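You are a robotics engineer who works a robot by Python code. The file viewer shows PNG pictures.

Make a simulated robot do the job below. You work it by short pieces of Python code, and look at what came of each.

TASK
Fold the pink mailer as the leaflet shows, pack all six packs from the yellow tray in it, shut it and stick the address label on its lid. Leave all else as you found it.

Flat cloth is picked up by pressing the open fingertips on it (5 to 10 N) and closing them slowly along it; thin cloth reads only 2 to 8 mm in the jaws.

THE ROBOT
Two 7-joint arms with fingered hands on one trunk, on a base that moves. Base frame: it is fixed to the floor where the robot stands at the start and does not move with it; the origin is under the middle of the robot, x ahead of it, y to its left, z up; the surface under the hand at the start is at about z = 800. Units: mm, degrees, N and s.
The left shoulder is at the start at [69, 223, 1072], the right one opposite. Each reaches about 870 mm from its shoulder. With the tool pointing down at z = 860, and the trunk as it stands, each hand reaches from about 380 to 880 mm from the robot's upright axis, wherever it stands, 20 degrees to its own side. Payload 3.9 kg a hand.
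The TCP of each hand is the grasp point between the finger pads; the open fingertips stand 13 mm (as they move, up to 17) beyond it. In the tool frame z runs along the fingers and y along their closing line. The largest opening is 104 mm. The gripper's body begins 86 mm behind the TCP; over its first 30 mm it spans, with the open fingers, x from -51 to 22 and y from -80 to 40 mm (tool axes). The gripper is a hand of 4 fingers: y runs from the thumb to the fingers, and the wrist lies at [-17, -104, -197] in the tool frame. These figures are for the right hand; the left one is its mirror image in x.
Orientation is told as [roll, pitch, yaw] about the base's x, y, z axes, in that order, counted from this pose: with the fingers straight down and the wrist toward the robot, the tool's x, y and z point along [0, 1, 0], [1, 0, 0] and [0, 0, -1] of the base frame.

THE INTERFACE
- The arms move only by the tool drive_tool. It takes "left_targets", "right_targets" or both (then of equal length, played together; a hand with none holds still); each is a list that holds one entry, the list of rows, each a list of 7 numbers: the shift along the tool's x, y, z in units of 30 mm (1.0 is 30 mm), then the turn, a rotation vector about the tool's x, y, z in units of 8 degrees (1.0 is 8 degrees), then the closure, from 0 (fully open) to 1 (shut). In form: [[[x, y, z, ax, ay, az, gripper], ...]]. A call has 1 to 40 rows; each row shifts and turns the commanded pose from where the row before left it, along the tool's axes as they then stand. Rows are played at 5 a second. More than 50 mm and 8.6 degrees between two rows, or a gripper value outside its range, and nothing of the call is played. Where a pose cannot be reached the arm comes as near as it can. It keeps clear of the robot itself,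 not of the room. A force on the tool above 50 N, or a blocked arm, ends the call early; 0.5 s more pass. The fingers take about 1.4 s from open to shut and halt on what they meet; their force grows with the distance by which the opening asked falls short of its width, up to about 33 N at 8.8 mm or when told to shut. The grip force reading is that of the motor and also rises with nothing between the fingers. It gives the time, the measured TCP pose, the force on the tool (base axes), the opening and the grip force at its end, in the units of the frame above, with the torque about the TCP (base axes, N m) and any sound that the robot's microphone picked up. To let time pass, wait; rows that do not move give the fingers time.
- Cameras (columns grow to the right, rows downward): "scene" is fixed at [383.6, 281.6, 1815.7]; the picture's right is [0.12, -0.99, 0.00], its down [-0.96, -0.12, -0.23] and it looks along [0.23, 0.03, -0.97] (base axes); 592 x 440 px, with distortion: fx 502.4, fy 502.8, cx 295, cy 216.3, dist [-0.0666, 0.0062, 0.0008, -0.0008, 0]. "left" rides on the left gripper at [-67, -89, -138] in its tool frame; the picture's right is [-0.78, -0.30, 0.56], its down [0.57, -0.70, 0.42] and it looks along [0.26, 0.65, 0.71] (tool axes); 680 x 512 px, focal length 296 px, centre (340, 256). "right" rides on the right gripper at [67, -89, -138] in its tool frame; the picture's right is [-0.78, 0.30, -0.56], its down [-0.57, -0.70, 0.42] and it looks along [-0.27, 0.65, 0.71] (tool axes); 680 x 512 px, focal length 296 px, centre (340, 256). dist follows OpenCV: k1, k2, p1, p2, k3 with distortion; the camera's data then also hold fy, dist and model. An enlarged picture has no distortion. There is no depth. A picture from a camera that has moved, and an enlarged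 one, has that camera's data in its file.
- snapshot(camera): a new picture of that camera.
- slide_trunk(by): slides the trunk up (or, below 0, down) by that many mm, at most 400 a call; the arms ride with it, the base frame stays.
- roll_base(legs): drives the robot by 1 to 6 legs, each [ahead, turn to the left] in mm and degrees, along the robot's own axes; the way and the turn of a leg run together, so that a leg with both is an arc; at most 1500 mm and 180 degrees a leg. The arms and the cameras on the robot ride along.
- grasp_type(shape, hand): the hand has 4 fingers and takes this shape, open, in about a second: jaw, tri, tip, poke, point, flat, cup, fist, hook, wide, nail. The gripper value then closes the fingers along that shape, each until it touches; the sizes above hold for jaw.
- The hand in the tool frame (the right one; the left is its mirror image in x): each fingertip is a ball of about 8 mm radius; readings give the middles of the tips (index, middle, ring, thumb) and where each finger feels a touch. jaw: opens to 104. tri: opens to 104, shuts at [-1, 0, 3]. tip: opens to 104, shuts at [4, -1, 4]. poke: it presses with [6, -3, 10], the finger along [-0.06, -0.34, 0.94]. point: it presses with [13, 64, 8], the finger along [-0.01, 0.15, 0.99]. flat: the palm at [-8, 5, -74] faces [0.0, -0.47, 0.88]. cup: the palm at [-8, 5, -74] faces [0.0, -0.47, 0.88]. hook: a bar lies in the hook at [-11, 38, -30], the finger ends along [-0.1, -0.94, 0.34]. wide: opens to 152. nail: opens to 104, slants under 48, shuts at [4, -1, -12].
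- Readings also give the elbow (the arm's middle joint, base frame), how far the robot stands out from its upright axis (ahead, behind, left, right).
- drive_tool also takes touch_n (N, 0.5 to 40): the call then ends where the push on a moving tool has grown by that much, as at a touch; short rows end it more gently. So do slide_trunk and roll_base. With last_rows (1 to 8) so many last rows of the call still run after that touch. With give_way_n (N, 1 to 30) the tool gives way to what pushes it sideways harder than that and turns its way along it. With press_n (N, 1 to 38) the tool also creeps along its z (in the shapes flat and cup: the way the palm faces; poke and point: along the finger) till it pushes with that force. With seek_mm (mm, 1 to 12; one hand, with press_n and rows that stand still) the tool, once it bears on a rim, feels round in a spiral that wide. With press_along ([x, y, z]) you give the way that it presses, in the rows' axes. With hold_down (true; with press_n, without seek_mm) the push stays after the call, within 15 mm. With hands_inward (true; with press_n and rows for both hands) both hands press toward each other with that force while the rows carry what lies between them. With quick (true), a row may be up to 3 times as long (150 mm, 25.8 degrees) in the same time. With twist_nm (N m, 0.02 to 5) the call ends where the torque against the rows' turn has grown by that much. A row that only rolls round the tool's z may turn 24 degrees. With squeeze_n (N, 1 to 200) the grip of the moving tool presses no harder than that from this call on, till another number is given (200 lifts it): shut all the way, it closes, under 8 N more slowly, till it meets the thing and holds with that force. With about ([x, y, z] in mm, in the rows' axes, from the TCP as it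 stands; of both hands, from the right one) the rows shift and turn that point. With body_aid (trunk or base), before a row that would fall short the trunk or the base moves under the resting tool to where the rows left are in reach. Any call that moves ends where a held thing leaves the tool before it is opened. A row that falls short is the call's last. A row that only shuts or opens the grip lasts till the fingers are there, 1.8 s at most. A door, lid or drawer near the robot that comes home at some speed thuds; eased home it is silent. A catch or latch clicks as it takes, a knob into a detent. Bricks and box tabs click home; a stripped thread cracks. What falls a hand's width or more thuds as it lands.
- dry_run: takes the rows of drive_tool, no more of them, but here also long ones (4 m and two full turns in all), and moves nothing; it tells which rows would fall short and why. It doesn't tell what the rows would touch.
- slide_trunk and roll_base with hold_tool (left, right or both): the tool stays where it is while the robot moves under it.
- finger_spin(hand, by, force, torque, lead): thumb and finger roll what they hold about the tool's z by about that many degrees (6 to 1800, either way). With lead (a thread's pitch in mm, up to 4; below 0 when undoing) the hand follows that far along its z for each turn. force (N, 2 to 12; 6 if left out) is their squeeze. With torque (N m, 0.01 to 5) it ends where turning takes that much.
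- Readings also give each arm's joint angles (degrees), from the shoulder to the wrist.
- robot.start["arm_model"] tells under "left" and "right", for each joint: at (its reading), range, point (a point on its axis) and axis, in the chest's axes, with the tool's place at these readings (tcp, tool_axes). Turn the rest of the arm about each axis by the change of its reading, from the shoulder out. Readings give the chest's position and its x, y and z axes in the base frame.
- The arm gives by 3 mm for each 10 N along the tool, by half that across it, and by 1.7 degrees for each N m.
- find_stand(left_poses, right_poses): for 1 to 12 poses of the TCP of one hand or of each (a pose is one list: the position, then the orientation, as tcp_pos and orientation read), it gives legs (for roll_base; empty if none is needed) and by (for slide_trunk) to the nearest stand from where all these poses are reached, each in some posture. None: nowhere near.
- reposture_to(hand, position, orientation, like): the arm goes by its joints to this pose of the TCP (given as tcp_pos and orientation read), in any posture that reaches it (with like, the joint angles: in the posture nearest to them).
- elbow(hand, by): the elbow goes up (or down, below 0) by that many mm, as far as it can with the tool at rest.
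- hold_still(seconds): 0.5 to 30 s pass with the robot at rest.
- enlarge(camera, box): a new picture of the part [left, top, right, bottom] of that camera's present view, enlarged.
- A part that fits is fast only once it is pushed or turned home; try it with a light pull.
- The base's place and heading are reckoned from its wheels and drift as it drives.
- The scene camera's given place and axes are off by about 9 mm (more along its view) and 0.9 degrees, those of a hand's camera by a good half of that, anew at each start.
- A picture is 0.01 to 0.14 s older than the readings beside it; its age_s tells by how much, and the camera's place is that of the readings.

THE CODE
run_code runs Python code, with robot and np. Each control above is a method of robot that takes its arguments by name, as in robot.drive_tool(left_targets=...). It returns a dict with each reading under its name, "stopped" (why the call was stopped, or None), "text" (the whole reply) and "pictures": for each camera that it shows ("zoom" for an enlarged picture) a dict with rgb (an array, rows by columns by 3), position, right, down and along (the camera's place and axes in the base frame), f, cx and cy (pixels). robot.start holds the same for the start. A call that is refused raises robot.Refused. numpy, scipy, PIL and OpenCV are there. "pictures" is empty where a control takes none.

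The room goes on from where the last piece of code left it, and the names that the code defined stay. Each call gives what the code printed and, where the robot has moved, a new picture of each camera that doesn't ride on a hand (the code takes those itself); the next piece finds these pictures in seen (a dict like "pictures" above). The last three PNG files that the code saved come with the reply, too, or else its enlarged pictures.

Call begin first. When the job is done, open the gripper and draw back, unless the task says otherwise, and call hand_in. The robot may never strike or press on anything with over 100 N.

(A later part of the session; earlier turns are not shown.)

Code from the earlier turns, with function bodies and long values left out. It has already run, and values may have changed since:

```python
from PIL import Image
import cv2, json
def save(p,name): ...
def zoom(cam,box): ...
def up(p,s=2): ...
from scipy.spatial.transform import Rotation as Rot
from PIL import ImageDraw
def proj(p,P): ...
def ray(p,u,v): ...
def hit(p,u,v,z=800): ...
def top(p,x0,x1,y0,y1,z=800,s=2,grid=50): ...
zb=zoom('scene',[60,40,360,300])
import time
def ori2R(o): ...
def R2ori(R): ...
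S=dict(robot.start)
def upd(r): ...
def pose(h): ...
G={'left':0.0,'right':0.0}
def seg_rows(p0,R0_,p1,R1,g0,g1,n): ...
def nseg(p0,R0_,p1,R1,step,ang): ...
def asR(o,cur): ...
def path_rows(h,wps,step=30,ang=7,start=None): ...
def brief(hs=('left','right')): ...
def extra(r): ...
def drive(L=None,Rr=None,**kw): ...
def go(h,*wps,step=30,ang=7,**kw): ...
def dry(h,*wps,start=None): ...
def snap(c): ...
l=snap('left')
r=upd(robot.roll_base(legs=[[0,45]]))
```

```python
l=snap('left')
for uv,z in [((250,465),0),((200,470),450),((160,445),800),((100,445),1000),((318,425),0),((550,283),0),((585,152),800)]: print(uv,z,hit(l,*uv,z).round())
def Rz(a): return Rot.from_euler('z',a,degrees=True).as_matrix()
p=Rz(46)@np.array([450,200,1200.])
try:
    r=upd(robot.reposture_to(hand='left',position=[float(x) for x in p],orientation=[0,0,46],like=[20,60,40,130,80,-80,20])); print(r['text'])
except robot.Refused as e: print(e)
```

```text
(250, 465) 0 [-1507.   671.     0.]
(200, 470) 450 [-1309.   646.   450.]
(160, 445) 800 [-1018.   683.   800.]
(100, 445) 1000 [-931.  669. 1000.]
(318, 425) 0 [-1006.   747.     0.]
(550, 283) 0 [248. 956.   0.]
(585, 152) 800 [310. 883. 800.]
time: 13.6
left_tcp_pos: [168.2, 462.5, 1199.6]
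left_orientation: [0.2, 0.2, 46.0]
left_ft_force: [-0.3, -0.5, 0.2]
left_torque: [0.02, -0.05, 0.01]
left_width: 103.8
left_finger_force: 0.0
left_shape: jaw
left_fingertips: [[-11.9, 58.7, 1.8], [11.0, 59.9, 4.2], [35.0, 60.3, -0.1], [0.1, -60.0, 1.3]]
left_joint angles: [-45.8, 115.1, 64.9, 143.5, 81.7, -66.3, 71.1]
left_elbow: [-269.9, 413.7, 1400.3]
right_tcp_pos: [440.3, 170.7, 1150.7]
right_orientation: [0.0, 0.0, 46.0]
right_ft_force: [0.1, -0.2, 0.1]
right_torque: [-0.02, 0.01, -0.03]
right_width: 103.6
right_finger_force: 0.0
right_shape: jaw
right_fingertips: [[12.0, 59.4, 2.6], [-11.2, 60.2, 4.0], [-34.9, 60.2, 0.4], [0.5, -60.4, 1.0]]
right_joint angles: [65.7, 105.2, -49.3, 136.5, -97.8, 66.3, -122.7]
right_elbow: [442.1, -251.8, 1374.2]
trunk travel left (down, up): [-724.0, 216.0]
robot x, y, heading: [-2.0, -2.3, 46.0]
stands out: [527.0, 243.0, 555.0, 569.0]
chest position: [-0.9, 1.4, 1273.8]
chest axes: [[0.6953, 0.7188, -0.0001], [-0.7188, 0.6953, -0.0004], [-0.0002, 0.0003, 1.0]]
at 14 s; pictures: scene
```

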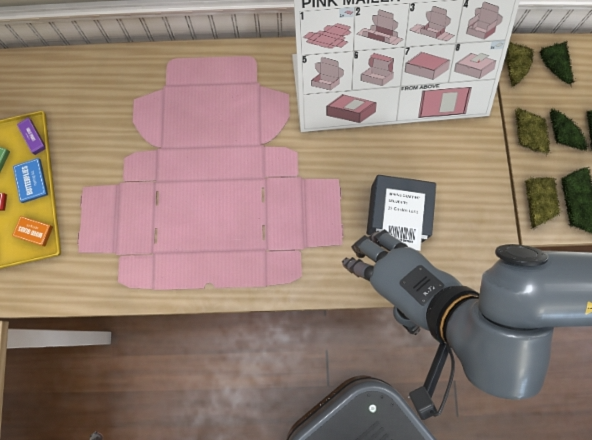

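```python
r=upd(robot.roll_base(legs=[[0,47]])); print(S['robot x, y, heading'],r['stopped'])
r=upd(robot.roll_base(legs=[[400,0]])); print(S['robot x, y, heading'],r['stopped'])
r=upd(robot.roll_base(legs=[[0,8.5-S['robot x, y, heading'][2]]])); print(S['robot x, y, heading'],r['stopped'])
print(r['text'])
Image.fromarray(np.hstack([snap('left')['rgb'],snap('right')['rgb']])).save('c.png')
```

```text
[-1.6, -1.5, 93.3] None
[-21.9, 394.4, 93.4] None
[-21.5, 397.4, 7.3] None
time: 22.8
left_tcp_pos: [402.1, 652.2, 1200.8]
left_orientation: [0.2, 0.0, 7.5]
left_ft_force: [-0.2, -0.1, 0.1]
left_torque: [0.01, 0.04, 0.03]
left_width: 103.8
left_finger_force: 0.0
left_shape: jaw
left_fingertips: [[-11.9, 58.7, 1.8], [11.0, 59.9, 4.2], [35.0, 60.3, -0.1], [0.1, -60.0, 1.3]]
left_joint angles: [-45.6, 114.9, 64.7, 143.6, 81.7, -66.2, 71.2]
left_elbow: [28.6, 885.9, 1400.1]
right_tcp_pos: [430.7, 254.1, 1150.5]
right_orientation: [0.1, 0.1, 7.3]
right_ft_force: [0.5, -0.5, 0.6]
right_torque: [0.0, -0.01, -0.02]
right_width: 103.9
right_finger_force: 0.1
right_shape: jaw
right_fingertips: [[12.0, 59.4, 2.6], [-11.2, 60.2, 4.0], [-34.9, 60.2, 0.4], [0.5, -60.4, 1.0]]
right_joint angles: [65.6, 105.2, -49.2, 136.5, -97.8, 66.3, -122.7]
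right_elbow: [169.9, -78.8, 1377.2]
trunk travel left (down, up): [-727.0, 213.0]
robot x, y, heading: [-21.5, 397.4, 7.3]
stands out: [527.0, 236.0, 555.0, 569.0]
chest position: [-19.1, 394.7, 1275.1]
chest axes: [[0.9918, 0.1278, -0.0001], [-0.1278, 0.9918, -0.0003], [0.0, 0.0003, 1.0]]
at 23 s; pictures: scene, c.png
```

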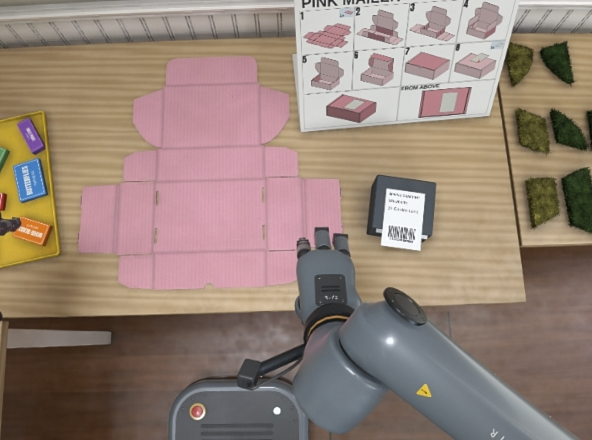

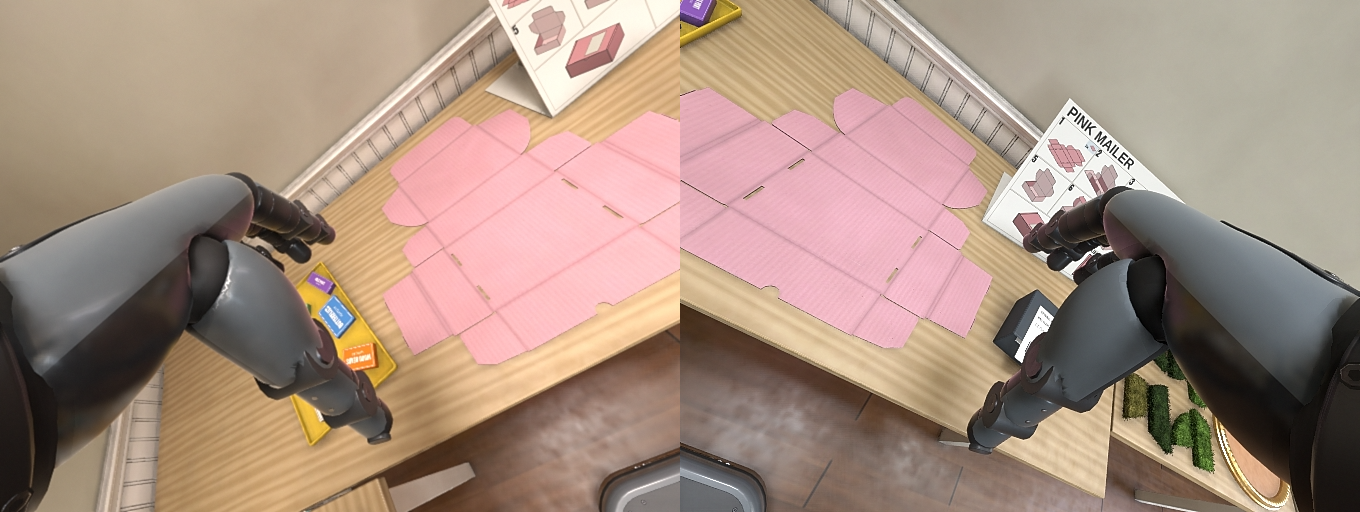

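```python
from scipy.optimize import least_squares
AM=robot.start['arm_model']
def chest(): return np.array(S['chest position']),np.array(S['chest axes']).T
def fk(h,q,ch=None,pts=False):
    m=AM[h]; R=np.eye(3); t=np.zeros(3); P=[]
    for i in range(7):
        a=np.array(m['axis'][i]); p=np.array(m['point'][i]); P.append(R@p+t)
        Ri=Rot.from_rotvec(a/np.linalg.norm(a)*np.radians(q[i]-m['at'][i])).as_matrix()
        t=R@(p-Ri@p)+t; R=R@Ri
    c,C=ch or chest()
    pos=c+C@(R@np.array(m['tcp'])+t); Rt=C@R@np.array(m['tool_axes']).T
    if pts: return pos,Rt,np.array([c+C@p for p in P])
    return pos,Rt
for h in('left','right'):
    p,R,P=fk(h,S[h+'_joint angles'],pts=True); print(p.round(1),R2ori(R).round(1),S[h+'_tcp_pos']); print(P.round())
def ik(h,p,o,q0,ch=None,w=0.02):
    R=asR(o,None); lo,hi=np.array(AM[h]['range']).T; mid=(lo+hi)/2; hw=(hi-lo)/2
    def f(q):
        pp,RR=fk(h,q,ch)
        return np.r_[pp-p,Rot.from_matrix(R.T@RR).as_rotvec()*200,w*50*((q-mid)/hw)**3]
    s=least_squares(f,np.clip(q0,lo+1,hi-1),bounds=(lo,hi),max_nfev=60)
    return s.x,np.linalg.norm(s.fun[:6])
def iks(h,p,o,n=12,ch=None):
    lo,hi=np.array(AM[h]['range']).T; out=[]; rng=np.random.default_rng(0)
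    for i in range(n):
        q,e=ik(h,np.array(p,float),o,lo+(hi-lo)*rng.uniform(.15,.85,7),ch)
        if e<2 and all(np.abs(q-x).max()>15 for x in out): out.append(q)
    for q in out: print(h,q.round(),'margin',np.minimum(q-lo,hi-q).min().round(),'elbow',fk(h,q,ch,True)[2][3].round())
    return out
t=time.time()
iks('left',[600,560,830],[0,0,8]); iks('right',[600,420,830],[0,0,8])
iks('left',[600,620,830],[0,0,-60]); iks('right',[600,360,830],[0,0,80]); print(time.time()-t)
```

```text
[ 400.9  650.9 1201.1] [0.  0.1 7.5] [402.1, 652.2, 1200.8]
[[  31.  556. 1275.]
 [   7.  621. 1281.]
 [   5.  701. 1314.]
 [  29.  885. 1400.]
 [ 116.  813. 1397.]
 [ 296.  654. 1398.]
 [ 328.  658. 1354.]]
[ 430.3  252.5 1151.5] [-0.   0.1  7.3] [430.7, 254.1, 1150.5]
[[ 7.000e+01  2.510e+02  1.275e+03]
 [ 9.700e+01  1.880e+02  1.287e+03]
 [ 1.100e+02  1.060e+02  1.311e+03]
 [ 1.690e+02 -7.900e+01  1.376e+03]
 [ 2.510e+02 -1.000e+00  1.385e+03]
 [ 3.290e+02  2.230e+02  1.348e+03]
 [ 3.620e+02  2.270e+02  1.304e+03]]
left [ 52.  38. -81.  84.  23. -54.  83.] margin 60.0 elbow [ 243.  776. 1143.]
left [  57.   39.  -73.   73. -142.   50. -117.] margin 22.0 elbow [ 263.  772. 1171.]
left [  77.   37. -101.   71. -129.   40. -101.] margin 35.0 elbow [ 301.  746. 1243.]
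left [ 37.  30. -60.  82.  14. -59.  66.] margin 53.0 elbow [ 205.  750. 1079.]
left [  91.   28. -126.   69. -118.   29.  -88.] margin 21.0 elbow [ 325.  692. 1295.]
right [ 46.  34. -75.  85.  18. -58.  79.] margin 57.0 elbow [ 317.  104. 1116.]
right [  66.   37.  -86.   74. -139.   49. -106.] margin 25.0 elbow [ 367.  123. 1202.]
right [  88.   29. -118.   72. -124.   35.  -87.] margin 29.0 elbow [ 389.  190. 1283.]
left [ 56.  40. -80.  46. -48.  43. 100.] margin 44.0 elbow [ 254.  780. 1164.]
left [ 79. -15. 129.  64. 131.  73.  55.] margin 8.0 elbow [ 303.  545. 1188.]
left [  76.  -14.  108.   46.  -42.  -73. -102.] margin 9.0 elbow [ 305.  555. 1186.]
left [ 49.  37. -61.  43. -68.  50. 104.] margin 41.0 elbow [ 243.  772. 1138.]
left [  89.   26. -143.   48. -154.  -37.  -97.] margin 4.0 elbow [ 325.  689. 1275.]
left [ 42.  34. -43.  67.  80. -56. -48.] margin 57.0 elbow [ 224.  769. 1111.]
left [ 49.  40. -59.  68.  93. -47. -47.] margin 63.0 elbow [ 238.  787. 1148.]
right [ 57.  43. -85.  56. -48.  40. 101.] margin 54.0 elbow [ 343.   80. 1175.]
right [  85.  -19.  124.   54.  -52.  -73. -111.] margin 4.0 elbow [ 326.  352. 1212.]
right [ 47.  39. -61.  53. -73.  49. 107.] margin 51.0 elbow [ 321.   84. 1133.]
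right [ 40.  32. -41.  52. -91.  57. 108.] margin 50.0 elbow [ 304.   97. 1102.]
right [  93.   26. -143.   57. -151.  -34. -103.] margin 4.0 elbow [ 389.  203. 1296.]
right [ 38.  34. -44.  76.  77. -57. -46.] margin 57.0 elbow [ 297.   87. 1099.]
right [ 48.  42. -61.  77.  91. -47. -45.] margin 65.0 elbow [ 322.   70. 1146.]
12.412899494171143
at 23 s; pictures: none, as the robot has not moved
```

```python
np.set_printoptions(suppress=True,precision=1,linewidth=150)
def repost(h,p,o,like=None):
    o=R2ori(asR(o,None))
    kw={} if like is None else {'like':[float(x) for x in like]}
    try:
        r=upd(robot.reposture_to(hand=h,position=[float(x) for x in p],orientation=[float(x) for x in o],**kw)); extra(r)
        if r['stopped']: print('STOPPED',r['stopped'])
    except robot.Refused as e: print('REFUSED',e)
    brief([h]); print(S[h+'_joint angles'],S[h+'_elbow'])
qn=np.array([46,34,-75,85,18,-58,79.])
q,e=ik('left',np.array([540,700,1060.]),[0,0,8],qn); print(q,e)
repost('left',[540,700,1060],[0,0,8],q)
q,e=ik('right',np.array([560,270,1060.]),[0,0,8],qn); print(q,e)
repost('right',[560,270,1060],[0,0,8],q)
Image.fromarray(np.hstack([snap('left')['rgb'],snap('right')['rgb']])).save('c.png')
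```

```text
[ 43.2  73.5 -47.6 120.6  48.1 -68.5  60.9] 0.010263617875721175
left [540.8, 700.2, 1060.7] [-0.1, 0.3, 8.1] F [0.6, 0.4, 0.5] w 103.8 gf 0.1
[41.7, 71.9, -45.3, 120.4, 47.8, -70.1, 59.8] [138.2, 892.2, 1228.2]
[ 42.9  74.1 -49.2 128.4  45.3 -71.5  66.6] 0.005841028266192721
right [560.3, 270.0, 1060.5] [-0.1, 0.2, 8.0] F [0.7, -0.8, 0.3] w 104.0 gf 0.1
[41.9, 73.5, -47.5, 128.3, 45.6, -72.5, 65.7] [258.4, -48.1, 1229.5]
at 31 s; pictures: scene, c.png
```

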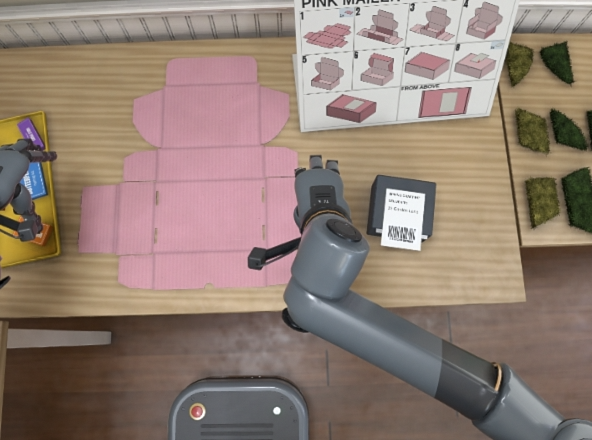

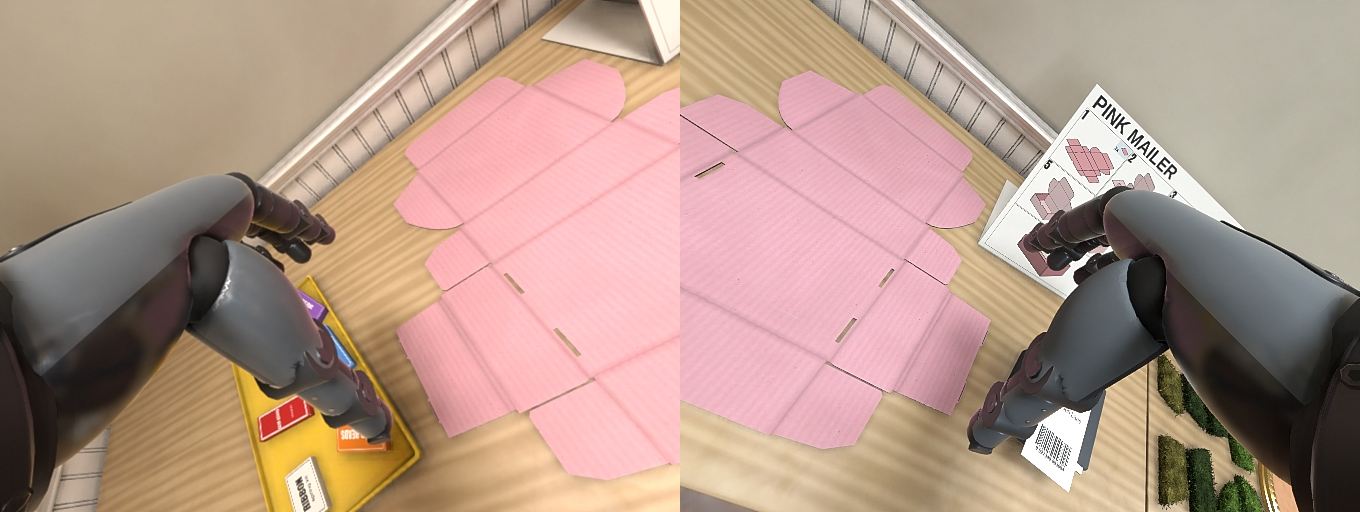

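```python
CAL=[]
def grab(h):
    p=snap(h); p['tcp']=pose(h); p['cam']=h; CAL.append(p); return p
grab('left');grab('right')
go('right',([580,250,1080],[0,0,8]))
for p,o in [([560,620,980],[0,0,8]),([600,600,1000],[0,10,40]),([520,680,950],[15,-10,-10]),([520,640,1100],[0,25,8])]:
    go('left',(p,o)); grab('left')
go('left',([540,740,1060],[0,0,8]))
for p,o in [([580,370,980],[0,0,8]),([620,380,1000],[0,10,-22]),([560,330,960],[-15,-10,28]),([560,360,1100],[0,25,8])]:
    go('right',(p,o)); grab('right')
go('right',([560,200,1060],[0,0,8]))
ims=[np.array(top(p,400,1020,180,820,s=0.6,grid=100)) for p in CAL]
Image.fromarray(np.vstack([np.hstack(ims[:5]),np.hstack(ims[5:])])).save('a.png')
```

```text
> right joints allow a turn about the tool's z of: [110.0, -220.0]
right [579.8, 251.4, 1078.7] [0.0, -0.2, 8.0] F [-1.1, -0.2, 0.0] w 104.0 gf 0.0
  > left joints allow a turn about the tool's z of: [220.0, -110.0]
left [560.8, 619.6, 977.9] [0.1, -0.1, 8.1] F [0.1, 0.5, 0.3] w 103.8 gf 0.0
  > left joints allow a turn about the tool's z of: [140.0, -80.0]
left [598.1, 600.0, 1001.6] [0.1, 9.9, 40.0] F [-0.5, 0.0, -0.1] w 103.8 gf 0.1
  > left joints allow a turn about the tool's z of: [240.0, -120.0]
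left [520.7, 680.2, 951.0] [15.0, -10.2, -10.6] F [-0.3, 0.0, 0.7] w 103.8 gf 0.1
  > left joints allow a turn about the tool's z of: [120.0, -110.0]
left [520.8, 637.8, 1100.3] [0.0, 25.2, 8.4] F [-0.3, -0.1, 1.3] w 103.8 gf 0.0
  > left joints allow a turn about the tool's z of: [210.0, -120.0]
left [541.2, 742.8, 1060.3] [-0.1, -0.2, 7.8] F [0.2, 0.2, -0.1] w 103.8 gf 0.1
  > right joints allow a turn about the tool's z of: [110.0, -220.0]
right [580.1, 368.2, 979.4] [0.0, -0.1, 8.0] F [1.0, 1.1, -0.8] w 104.0 gf 0.1
  > right joints allow a turn about the tool's z of: [80.0, -140.0]
right [619.3, 380.4, 1000.9] [0.0, 10.3, -22.1] F [0.9, -0.6, -0.2] w 104.0 gf 0.1
  > right joints allow a turn about the tool's z of: [100.0, -240.0]
right [560.3, 331.0, 960.7] [-15.0, -10.1, 28.2] F [0.6, -0.3, -0.3] w 104.0 gf 0.1
  > right joints allow a turn about the tool's z of: [110.0, -120.0]
right [562.2, 359.7, 1098.3] [0.2, 25.2, 8.1] F [-0.4, 0.3, 0.2] w 104.0 gf 0.1
  > right joints allow a turn about the tool's z of: [110.0, -220.0]
right [556.5, 200.7, 1063.0] [-0.3, -0.1, 8.0] F [-0.2, 0.0, -0.4] w 104.0 gf 0.2
at 50 s; pictures: scene, a.png
```

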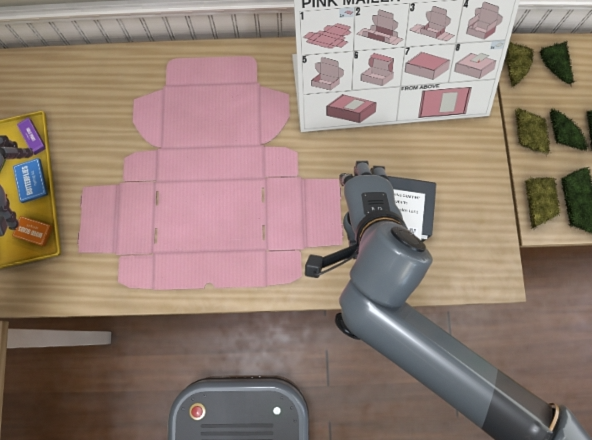

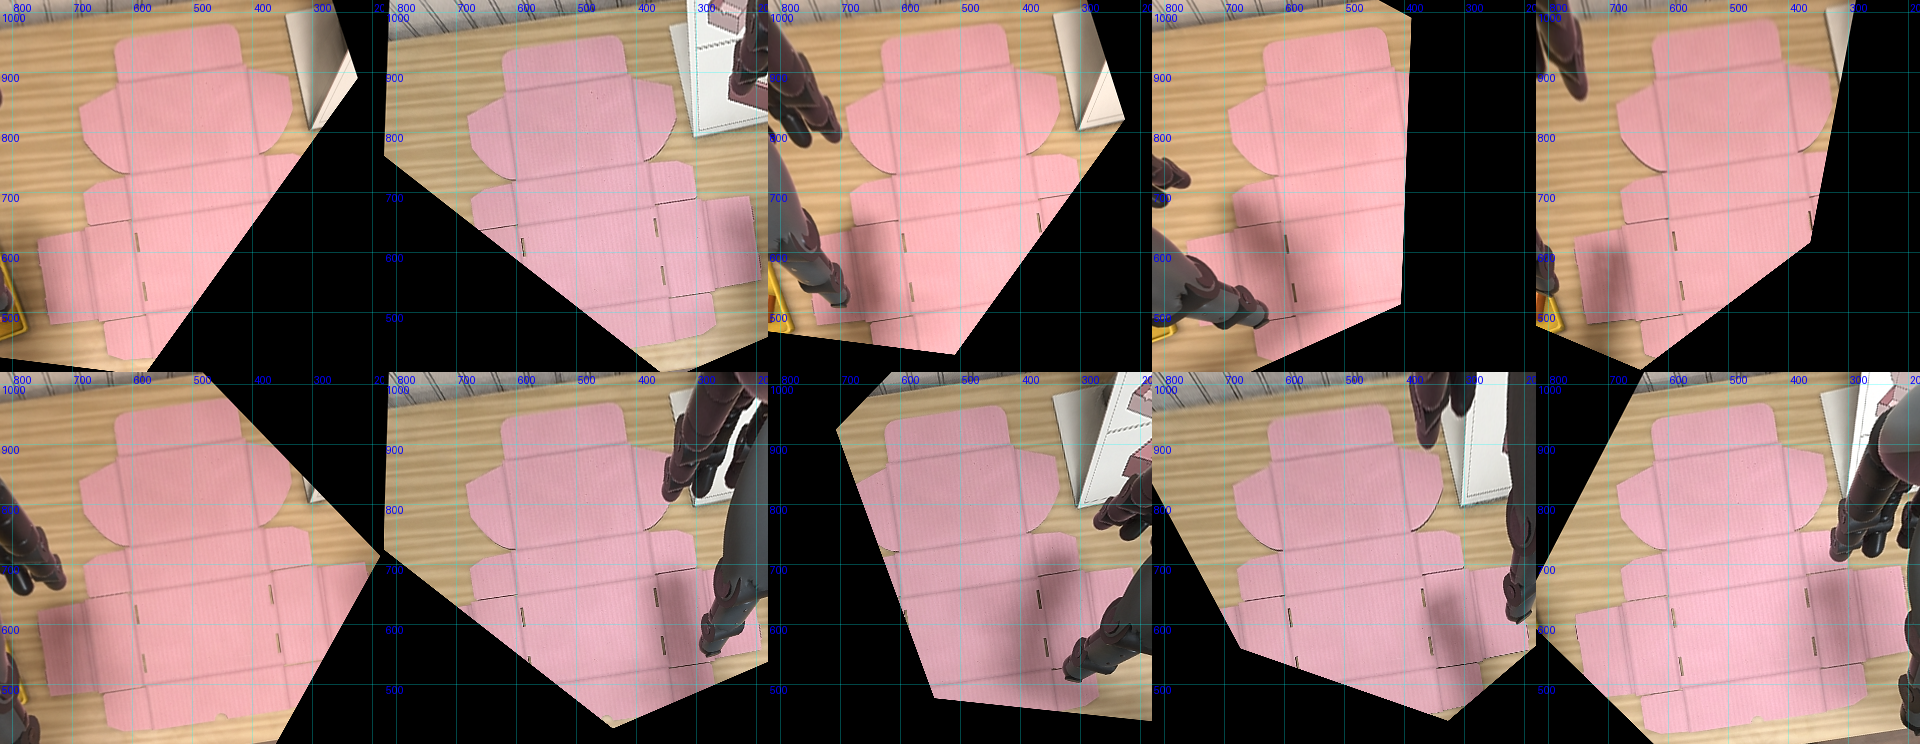

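```python
def shape(h,s):
    r=upd(robot.grasp_type(shape=s,hand=h)); G[h]=0.0; extra(r); print(h,s,S[h+'_fingertips'],S[h+'_width'])
def tips(h):
    p,R=pose(h); return np.array([p+R@np.array(t) for t in S[h+'_fingertips']])
def extra(r):
    known=('time','left_','right_','trunk travel','robot x','stands out','chest ','left joints allow','right joints allow')
    for ln in r['text'].split('\n'):
        if not ln.startswith(known) or 'touch' in ln or 'mean' in ln: print('  >',ln)
shape('right','poke')
go('right',([500,240,900],[0,0,8]))
go('right',([500,240,830],[0,0,8]))
r=go('right',([500,240,795],None),step=3,touch_n=2)
print(r['text']); print(tips('right'))
go('left',([480,600,950],[0,0,-10]))
l=snap('left'); Image.fromarray(up(l,1.5)).save('a.png')
```

```text
right poke [[6.1, -6.7, 0.0], [-11.2, -3.3, -39.7], [-29.6, -7.1, -47.2], [17.9, 2.1, -34.4]] 0.0
right [503.7, 241.6, 900.7] [0.2, -0.2, 8.0] F [0.0, -0.5, -0.4] w 0.0 gf 0.1
right [498.9, 239.5, 828.9] [0.1, 0.0, 7.9] F [0.6, -0.6, 1.1] w 0.0 gf 0.0
  > stopped in row 9 (right hand): the force on the tool changed by as much as was asked; the commanded pose now lies on the row's line, as far along as the tool got
STOPPED stopped in row 9 (right hand): the force on the tool changed by as much as was asked; the commanded pose now lies on the row's line, as far along as the tool got
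right [501.1, 238.8, 806.7] [0.1, 0.0, 7.8] F [0.0, -0.1, -0.3] w 0.0 gf 0.0
time: 57.2
left_tcp_pos: [540.6, 742.5, 1059.9]
left_orientation: [-0.1, -0.1, 7.9]
left_ft_force: [-0.5, 0.2, -0.3]
left_torque: [0.01, -0.02, 0.01]
left_width: 103.8
left_finger_force: 0.2
left_shape: jaw
left_fingertips: [[-11.9, 58.7, 1.8], [11.0, 59.9, 4.2], [35.0, 60.3, -0.1], [0.1, -60.0, 1.3]]
left_joint angles: [45.4, 80.7, -50.8, 118.8, 53.4, -61.1, 57.9]
left_elbow: [121.2, 899.0, 1263.2]
right_tcp_pos: [501.1, 238.8, 806.7]
right_orientation: [0.1, 0.0, 7.8]
right_ft_force: [0.0, -0.1, -0.3]
right_torque: [0.0, -0.04, 0.0]
right_width: 0.0
right_finger_force: 0.0
right_shape: poke
right_fingertips: [[6.6, -10.5, -1.1], [-11.1, -3.5, -45.7], [-29.3, -7.1, -54.9], [17.5, -0.5, -33.9]]
right_joint angles: [17.7, 63.0, -62.4, 112.0, 5.8, -49.6, 78.1]
right_elbow: [195.5, -45.3, 1129.9]
right joints allow a turn about the tool's z of: [90.0, -50.0]
trunk travel left (down, up): [-724.0, 216.0]
robot x, y, heading: [-21.5, 397.4, 7.4]
stands out: [678.0, 236.0, 554.0, 537.0]
chest position: [-18.3, 395.6, 1271.3]
chest axes: [[0.9917, 0.1287, -0.0003], [-0.1287, 0.9917, 0.0], [0.0003, 0.0, 1.0]]
stopped in row 9 (right hand): the force on the tool changed by as much as was asked; the commanded pose now lies on the row's line, as far along as the tool got
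[[489.8 243.9 807.8]
 [499.1 227.2 852.4]
 [498.1 208.7 861.5]
 [498.2 256.  840.6]]
  > right_touch: [[10.9, -0.1, 10.7], -, -, -]
left [481.7, 600.8, 951.2] [0.2, 0.0, -10.0] F [0.0, 0.1, 0.0] w 103.8 gf 0.0
at 60 s; pictures: scene, a.png
```

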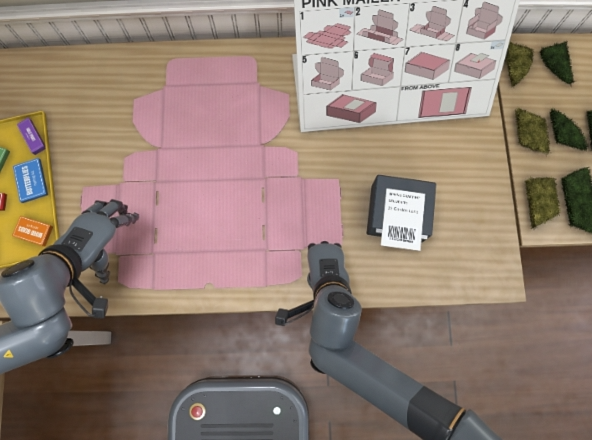

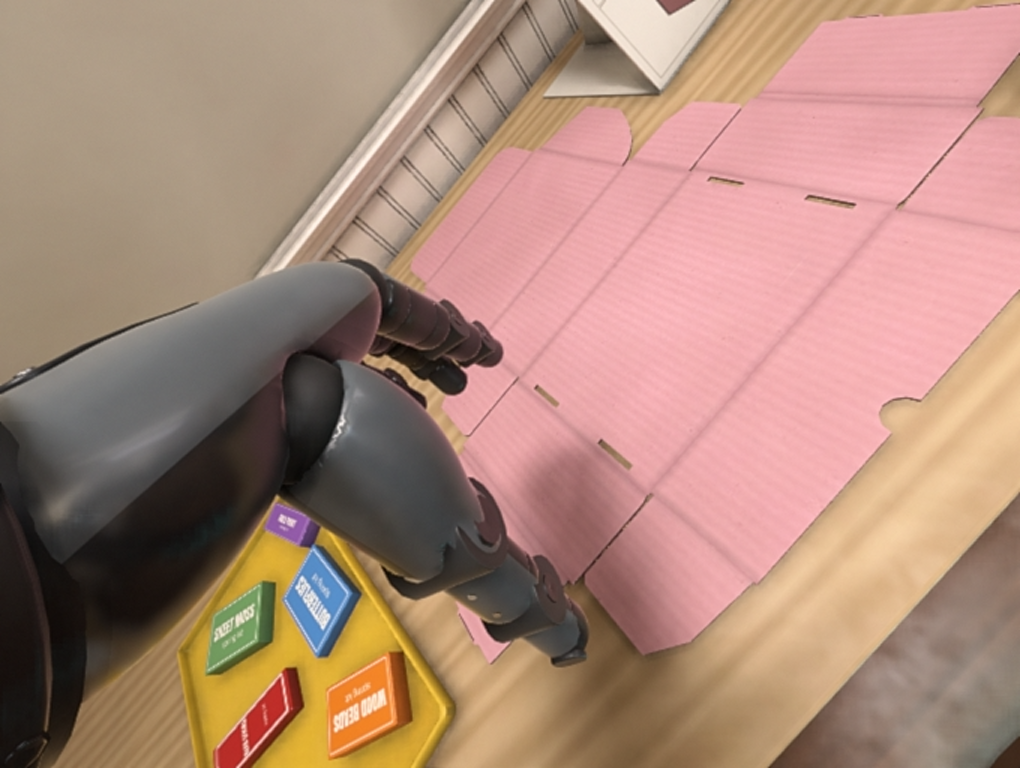

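```python
go('right',([500,240,850],None))
scz=zoom('scene',[60,40,360,300])
grab('left')
# feature matching in rectified views
def rect(p,cx,cy,half=22,s=2,z=800):
    n=int(2*half*s)+1; xs=cx+half-np.arange(n)/s; ys=cy+half-np.arange(n)/s
    X,Y=np.meshgrid(xs,ys,indexing='ij'); uv=np.nan_to_num(proj(p,np.stack([X,Y,X*0+z],-1)),nan=-10).astype(np.float32)
    H,W=p['rgb'].shape[:2]
    ok=(uv[...,0].min()>1)and(uv[...,1].min()>1)and(uv[...,0].max()<W-2)and(uv[...,1].max()<H-2)
    return cv2.remap(p['rgb'],uv[...,0],uv[...,1],cv2.INTER_CUBIC),ok
def pinkness(a):
    a=a.astype(np.float32); return cv2.GaussianBlur((a[...,2]-0.5*a[...,1]-0.0*a[...,0])/(a.sum(-1)+30),(0,0),1.2)
F0=[(848,700),(900,359),(889,638),(919,433),(709,693),(766,324),(634,768),(717,229),(494,747),(577,208),(445,652),(503,283),(630,606),(549,593),(664,385),(583,372),(463,466),(957,635),(980,448),(652,690),(711,317),(740,622),(773,402),(500,665),(557,288)]
OBS=[]
for j,(x,y) in enumerate(F0):
    T,ok=rect(zb,x,y,20); T=pinkness(T)
    OBS.append((-1,j,proj(zb,[x,y,800.]),1))
    for i,p in enumerate(CAL):
        ox,oy=-10,-14
        I,ok=rect(p,x+ox,y+oy,34)
        if not ok: continue
        m=cv2.matchTemplate(pinkness(I),T,cv2.TM_CCOEFF_NORMED); _,mx,_,(c,r_)=cv2.minMaxLoc(m)
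        if mx<0.8 or min(c,r_)<1 or max(c,r_)>m.shape[0]-2: continue
        dc=(m[r_,c-1]-m[r_,c+1])/(2*(m[r_,c-1]-2*mx+m[r_,c+1])); dr=(m[r_-1,c]-m[r_+1,c])/(2*(m[r_-1,c]-2*mx+m[r_+1,c]))
        X=x+ox+14-(r_+dr)/2; Y=y+oy+14-(c+dc)/2
        OBS.append((i,j,proj(p,[X,Y,800.]),mx))
print(len(OBS))
def corr(p,c):
    q=dict(p); C=np.array([p['right'],p['down'],p['along']],float).T
    q['position']=np.array(p['position'])+C@c[:3]; C2=C@Rot.from_rotvec(np.radians(c[3:6])).as_matrix()
    q['right'],q['down'],q['along']=C2.T; return q
def res(x):
    cl,cr,cs=x[:6],x[6:12],x[12:18]; z=x[18]; P=x[19:].reshape(-1,2); out=[]
    cams=[corr(p,cl if p['cam']=='left' else cr) for p in CAL]+[corr(zb,cs)]
    for i,j,uv,m in OBS: out+=list(proj(cams[i],[P[j,0],P[j,1],z])-uv)
    return np.r_[out,cl[:3]/5,cl[3:]/.5,cr[:3]/5,cr[3:]/.5,cs[:3]/20,cs[3:]/1.5]
x0=np.r_[np.zeros(18),800,np.array(F0,float).ravel()]
s=least_squares(res,x0,loss='soft_l1'); x=s.x
print(x[:6],x[6:12],x[12:18],x[18]); print(np.sqrt(np.mean(s.fun[:-18]**2)),np.median(np.abs(s.fun[:-18])))
print(np.c_[np.array(F0),x[19:].reshape(-1,2)])
```

```text
right [497.6, 239.4, 845.9] [0.0, 0.0, 7.9] F [0.5, -0.5, 0.4] w 0.0 gf 0.0
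180
[ 5.3  3.6  1.9 -0.1  0.   0.2] [-2.  -0.9 -0.4 -0.1  0.1  0.1] [11.  30.2 -5.4  0.4  0.   0.5] 800.3690521286871
0.754216279371864 0.3123861767883227
[[848.  700.  831.  684.3]
 [900.  359.  880.  342.7]
 [889.  638.  871.3 622. ]
 [919.  433.  899.7 416.6]
 [709.  693.  691.5 678.5]
 [766.  324.  744.9 308.2]
 [634.  768.  616.7 753.9]
 [717.  229.  694.8 214.5]
 [494.  747.  475.6 734.1]
 [577.  208.  554.  194.5]
 [445.  652.  426.  638.5]
 [503.  283.  481.  269.7]
 [630.  606.  611.5 591.8]
 [549.  593.  530.1 579.4]
 [664.  385.  643.2 370.2]
 [583.  372.  562.3 357.8]
 [463.  466.  443.1 452.8]
 [957.  635.  940.1 619. ]
 [980.  448.  961.4 431.1]
 [652.  690.  634.  675.5]
 [711.  317.  689.6 301.7]
 [740.  622.  721.9 607. ]
 [773.  402.  752.5 386.8]
 [500.  665.  481.2 651.4]
 [557.  288.  534.8 274. ]]
at 61 s; pictures: scene, 079_zoom.png
```

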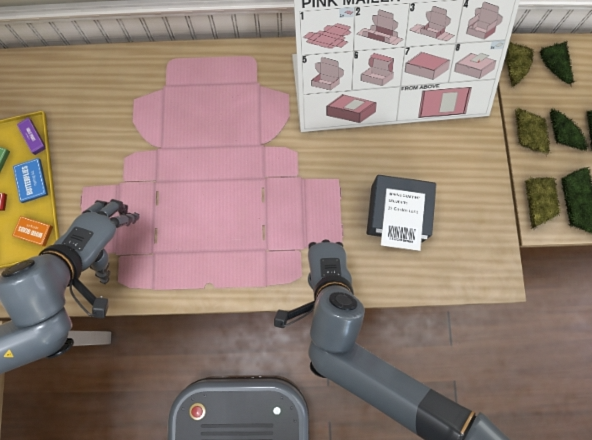

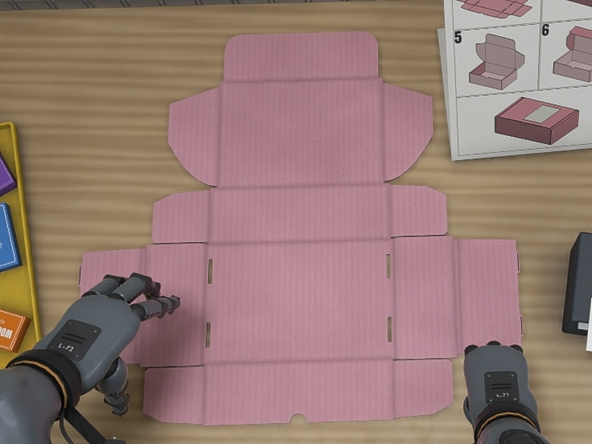

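```python
CORR={'left':x[:6].copy(),'right':x[6:12].copy(),'scene':x[12:18].copy()}
def snap(c): return corr(robot.snapshot(camera=c)['pictures'][c],CORR[c])
def zoom(c,box): return corr(robot.enlarge(camera=c,box=[int(b) for b in box])['pictures']['zoom'],CORR[c])
ZT=799.0
B={'c':np.array([586.8,474.8]),'a':8.3}
def W(u,v=None,w=None,b=None):
    b=b or B
    P=np.asarray(u,float) if v is None else np.array([u,v,w],float)
    return P@Rz(b['a']).T+np.r_[b['c'],ZT]
def iW(P,b=None):
    b=b or B
    return (np.asarray(P,float)-np.r_[b['c'],ZT])@Rz(b['a'])
def WO(r,p,y): return Rz(B['a'])@ori2R([r,p,y])
def topB(p,u0,u1,v0,v1,w=1.5,s=2,grid=50):
    us=u1-np.arange(int((u1-u0)*s))/s; vs=v1-np.arange(int((v1-v0)*s))/s
    U,V=np.meshgrid(us,vs,indexing='ij')
    uv=np.nan_to_num(proj(p,W(np.stack([U,V,U*0+w],-1))),nan=-10).astype(np.float32)
    im=Image.fromarray(cv2.remap(p['rgb'],uv[...,0],uv[...,1],cv2.INTER_CUBIC))
    d=ImageDraw.Draw(im,'RGBA')
    if grid:
        for x in np.arange(np.ceil(u0/grid)*grid,u1,grid):
            d.line([(0,(u1-x)*s),(im.size[0],(u1-x)*s)],fill=(0,255,255,70)); d.text((2,(u1-x)*s),str(int(x)),fill=(0,0,255,255))
        for y in np.arange(np.ceil(v0/grid)*grid,v1,grid):
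            d.line([((v1-y)*s,0),((v1-y)*s,im.size[1])],fill=(0,255,255,70)); d.text(((v1-y)*s+2,2),str(int(y)),fill=(0,0,255,255))
    return im
zbc=corr(zb,CORR['scene'])
topB(zbc,-200,400,-300,300,s=2).save('a.png')
shape('right','nail')
go('right',(W(-60,-170,70),WO(0,0,0),0.6))
print(S['right_fingertips'])
go('left',(W(-80,60,90),WO(0,-10,-45)))
l=snap('left'); Image.fromarray(up(l,1.5)).save('b.png')
```

```text
right nail [[11.7, 54.3, 4.0], [-11.1, -3.5, -45.7], [-29.3, -7.1, -54.9], [-0.3, -57.1, 1.8]] 94.4
right [551.2, 297.9, 868.3] [0.0, 0.3, 8.5] F [1.1, 0.4, -0.4] w 46.5 gf 3.3
[[9.4, 29.8, -9.7], [-11.1, -3.5, -45.7], [-29.3, -7.1, -54.9], [1.3, -30.7, -11.7]]
left [499.1, 522.7, 887.9] [0.1, -10.1, -36.7] F [0.6, 1.0, 0.6] w 103.8 gf 0.0
at 64 s; pictures: scene, a.png, b.png
```

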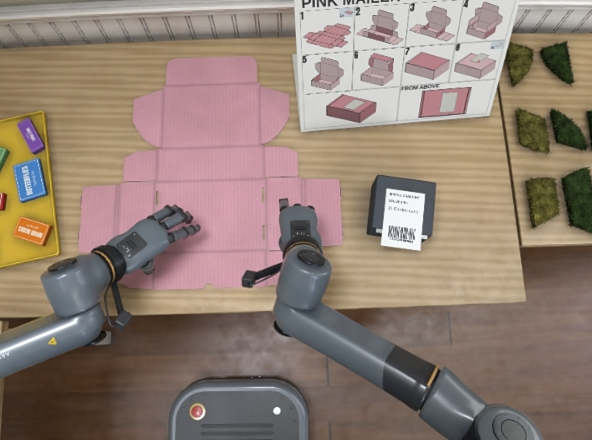

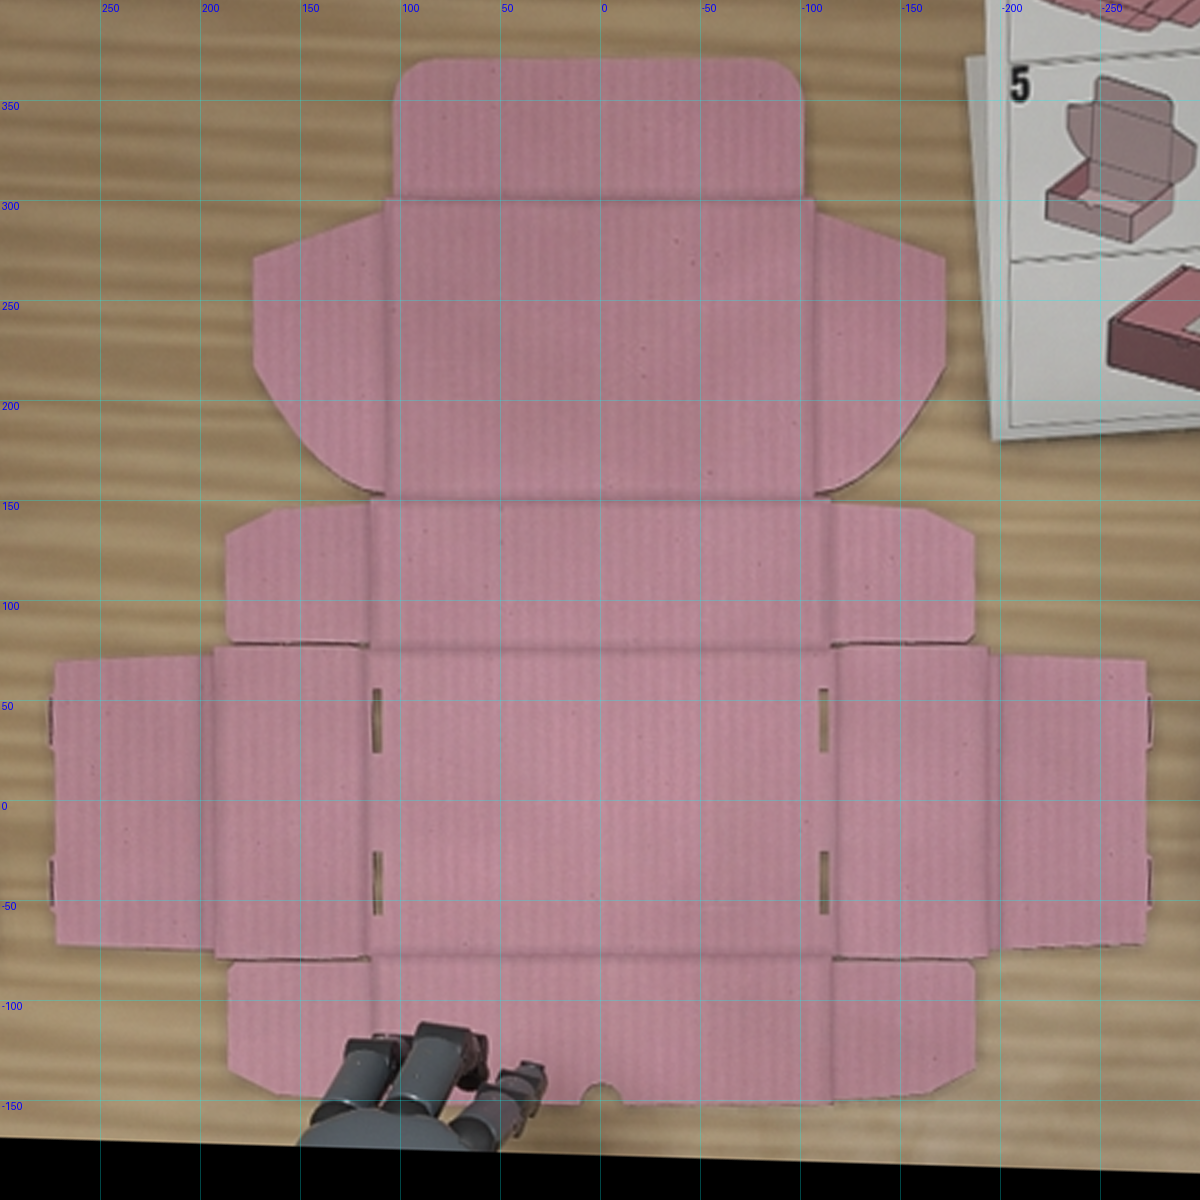

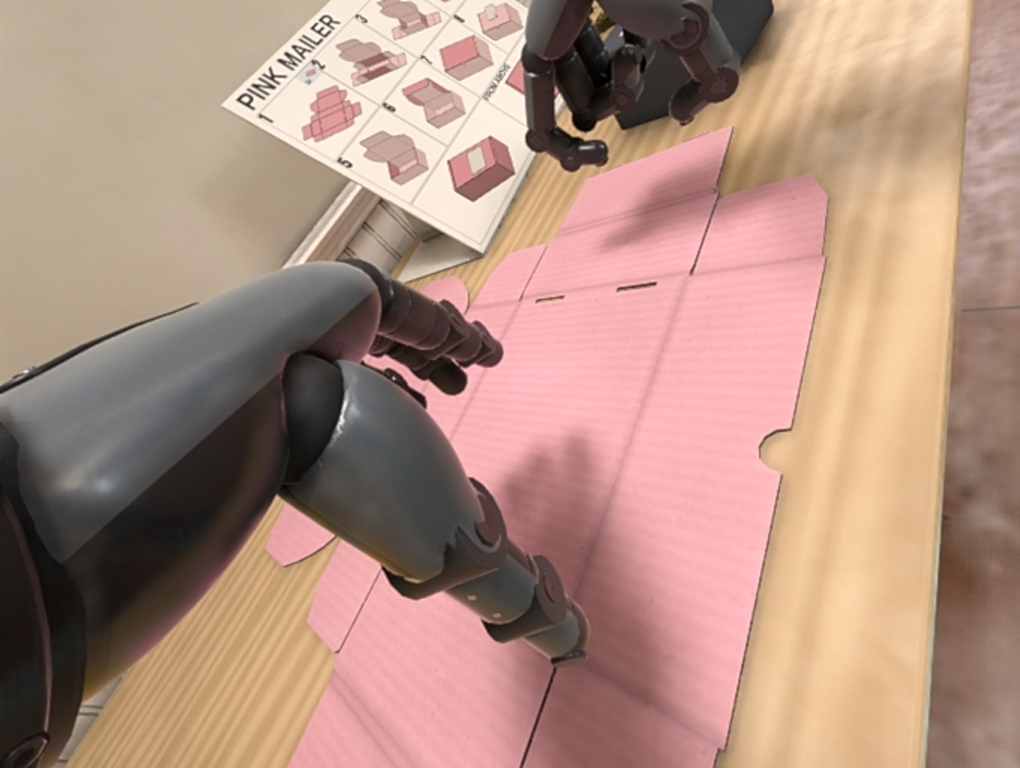

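```python
def zoom_at(c,P,half=60,s=1.5,name=None):
    p=snap(c); u,v=proj(p,P); H,Wd=p['rgb'].shape[:2]
    hw=half; hh=half*H/Wd
    u=np.clip(u,hw,Wd-hw); v=np.clip(v,hh,H-hh)
    z=zoom(c,[u-hw,v-hh,u+hw,v+hh])
    if name: Image.fromarray(up(z,s)).save(name)
    return z
def mark(p,Ps,s=1.5,col=(0,255,0)):
    im=Image.fromarray(up(p,s)); d=ImageDraw.Draw(im)
    for P in Ps:
        u,v=(proj(p,P)+0.5)*s-0.5
        if np.isfinite(u): d.ellipse([u-3,v-3,u+3,v+3],outline=col)
    return im
go('right',(W(0,-150,40),WO(0,0,0),0.6))
go('left',(W(0,60,60),WO(0,-20,-50)))
z=zoom_at('left',pose('right')[0]+[0,0,30],110)
mark(z,list(tips('right'))+[pose('right')[0]]).save('a.png'); print(S['right_fingertips'])
z=zoom_at('right',pose('right')[0],130); mark(z,list(tips('right'))+[pose('right')[0]]).save('b.png')
```

```text
right [608.7, 327.1, 839.1] [0.0, 0.2, 8.4] F [0.0, -0.1, 0.3] w 42.3 gf 0.0
left [578.2, 533.3, 859.6] [0.0, -19.8, -41.6] F [-0.2, 0.5, 0.7] w 103.8 gf 0.1
[[10.7, 27.8, -12.8], [-11.3, -2.9, -45.2], [-29.3, -7.1, -54.9], [-1.0, -29.5, -12.5]]
at 67 s; pictures: scene, a.png, b.png
```

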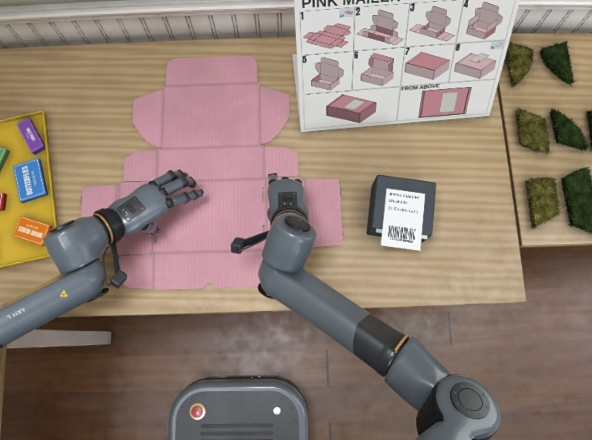

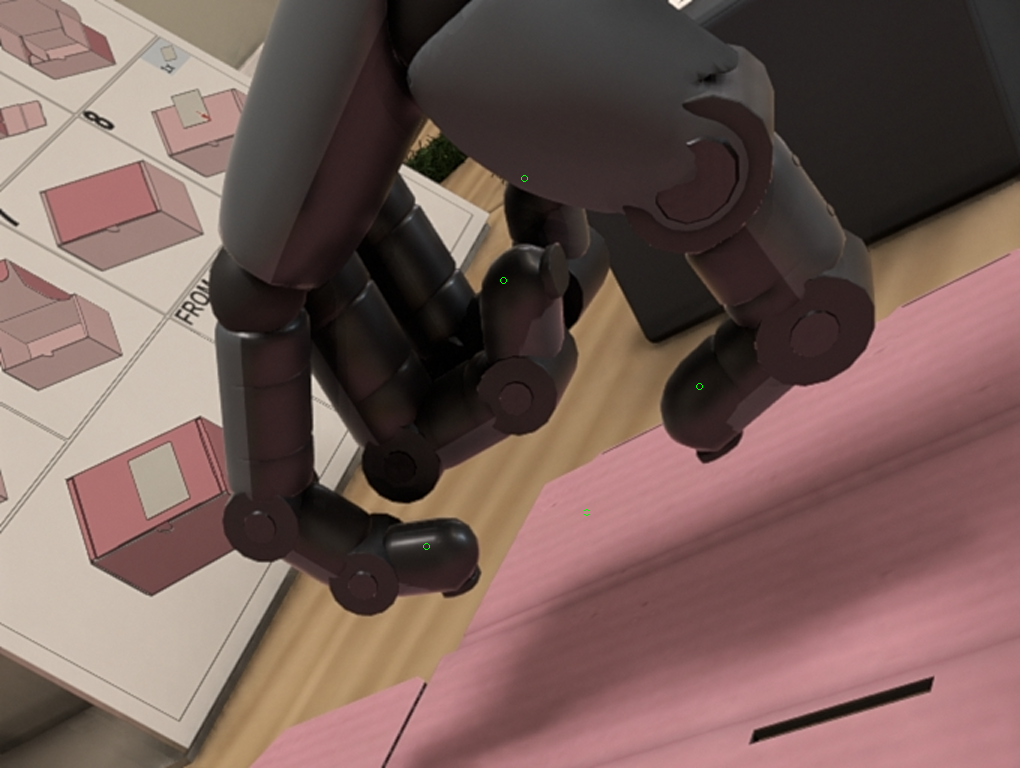

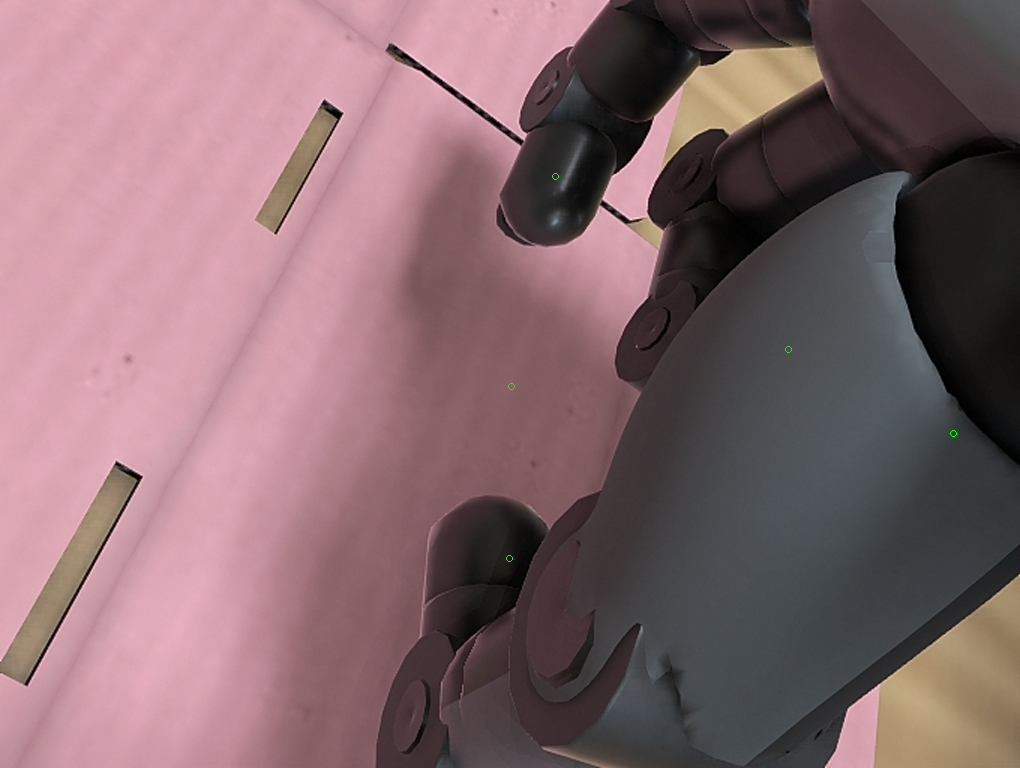

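```python
def still(h,n=3,g=None): return [[0,0,0,0,0,0,G[h] if g is None else g]]*n
def dr(h,rows,**kw):
    r=drive(L=rows,**kw) if h=='left' else drive(Rr=rows,**kw)
    return r
def bw(h):
    p,R=pose(h); print(h,'B',iW(p),R2ori(Rz(-B['a'])@R),'F',np.array(S[h+'_ft_force'])@Rz(B['a']),'w',S[h+'_width'],'gf',S[h+'_finger_force'])
def brief(hs=('left','right')):
    for h in hs: bw(h)
go('right',(W(-100,-120,90),WO(0,0,0)),(W(-150,-70,70),WO(0,-10,0)))
go('left',(W(20,50,60),WO(0,0,-80),0.3)); print(S['left_fingertips'],S['left_joint angles'])
go('left',(W(20,50,22),None))
r=dr('left',still('left',5),press_n=6,hold_down=True); bw('left'); print(iW(tips('left')))
print(S['right_fingertips'],iW(tips('right')))
```

```text
right B [-150.7  -68.5   68.7] [ -0.1 -10.1  -0.5] F [-0.1 -0.2  0.5] w 42.3 gf 0.1
left B [20.9 50.  60.5] [  0.1   0.  -80.5] F [-0.4 -0.4 -0.6] w 68.6 gf 0.0
[[-9.5, 40.5, 4.1], [11.3, 43.4, 3.3], [32.4, 44.2, 0.0], [-0.3, -37.6, 4.8]] [92.9, 25.9, -147.6, 63.7, 38.9, 35.3, 61.2]
left B [17.2 51.1 22.6] [  0.1   0.  -80.4] F [-1.3  0.1  0.7] w 72.8 gf 0.1
  > left_mean force: [0.03, 0.42, 2.66]
  > left_touch: [-, [11.0, 43.7, 12.8], -, [-4.7, -51.2, 12.3]]
  > right_mean force: [-0.16, 0.15, -0.08]
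left B [19.5 47.6 16.7] [  0.2  -0.5 -80.3] F [-1.6  0.4  6.4] w 73.1 gf 0.1
[[15.6  2.7 13.4]
 [37.1  6.8 12.4]
 [58.9  9.5 17.2]
 [11.6 91.6 13. ]]
[[10.7, 27.8, -12.8], [-11.3, -2.9, -45.2], [-29.3, -7.1, -54.9], [-1.0, -29.5, -12.5]] [[-127.5  -57.6   86.8]
 [-163.6  -79.2  113.4]
 [-169.6  -97.1  122.3]
 [-184.   -68.8   76.5]]
at 74 s; pictures: scene
```

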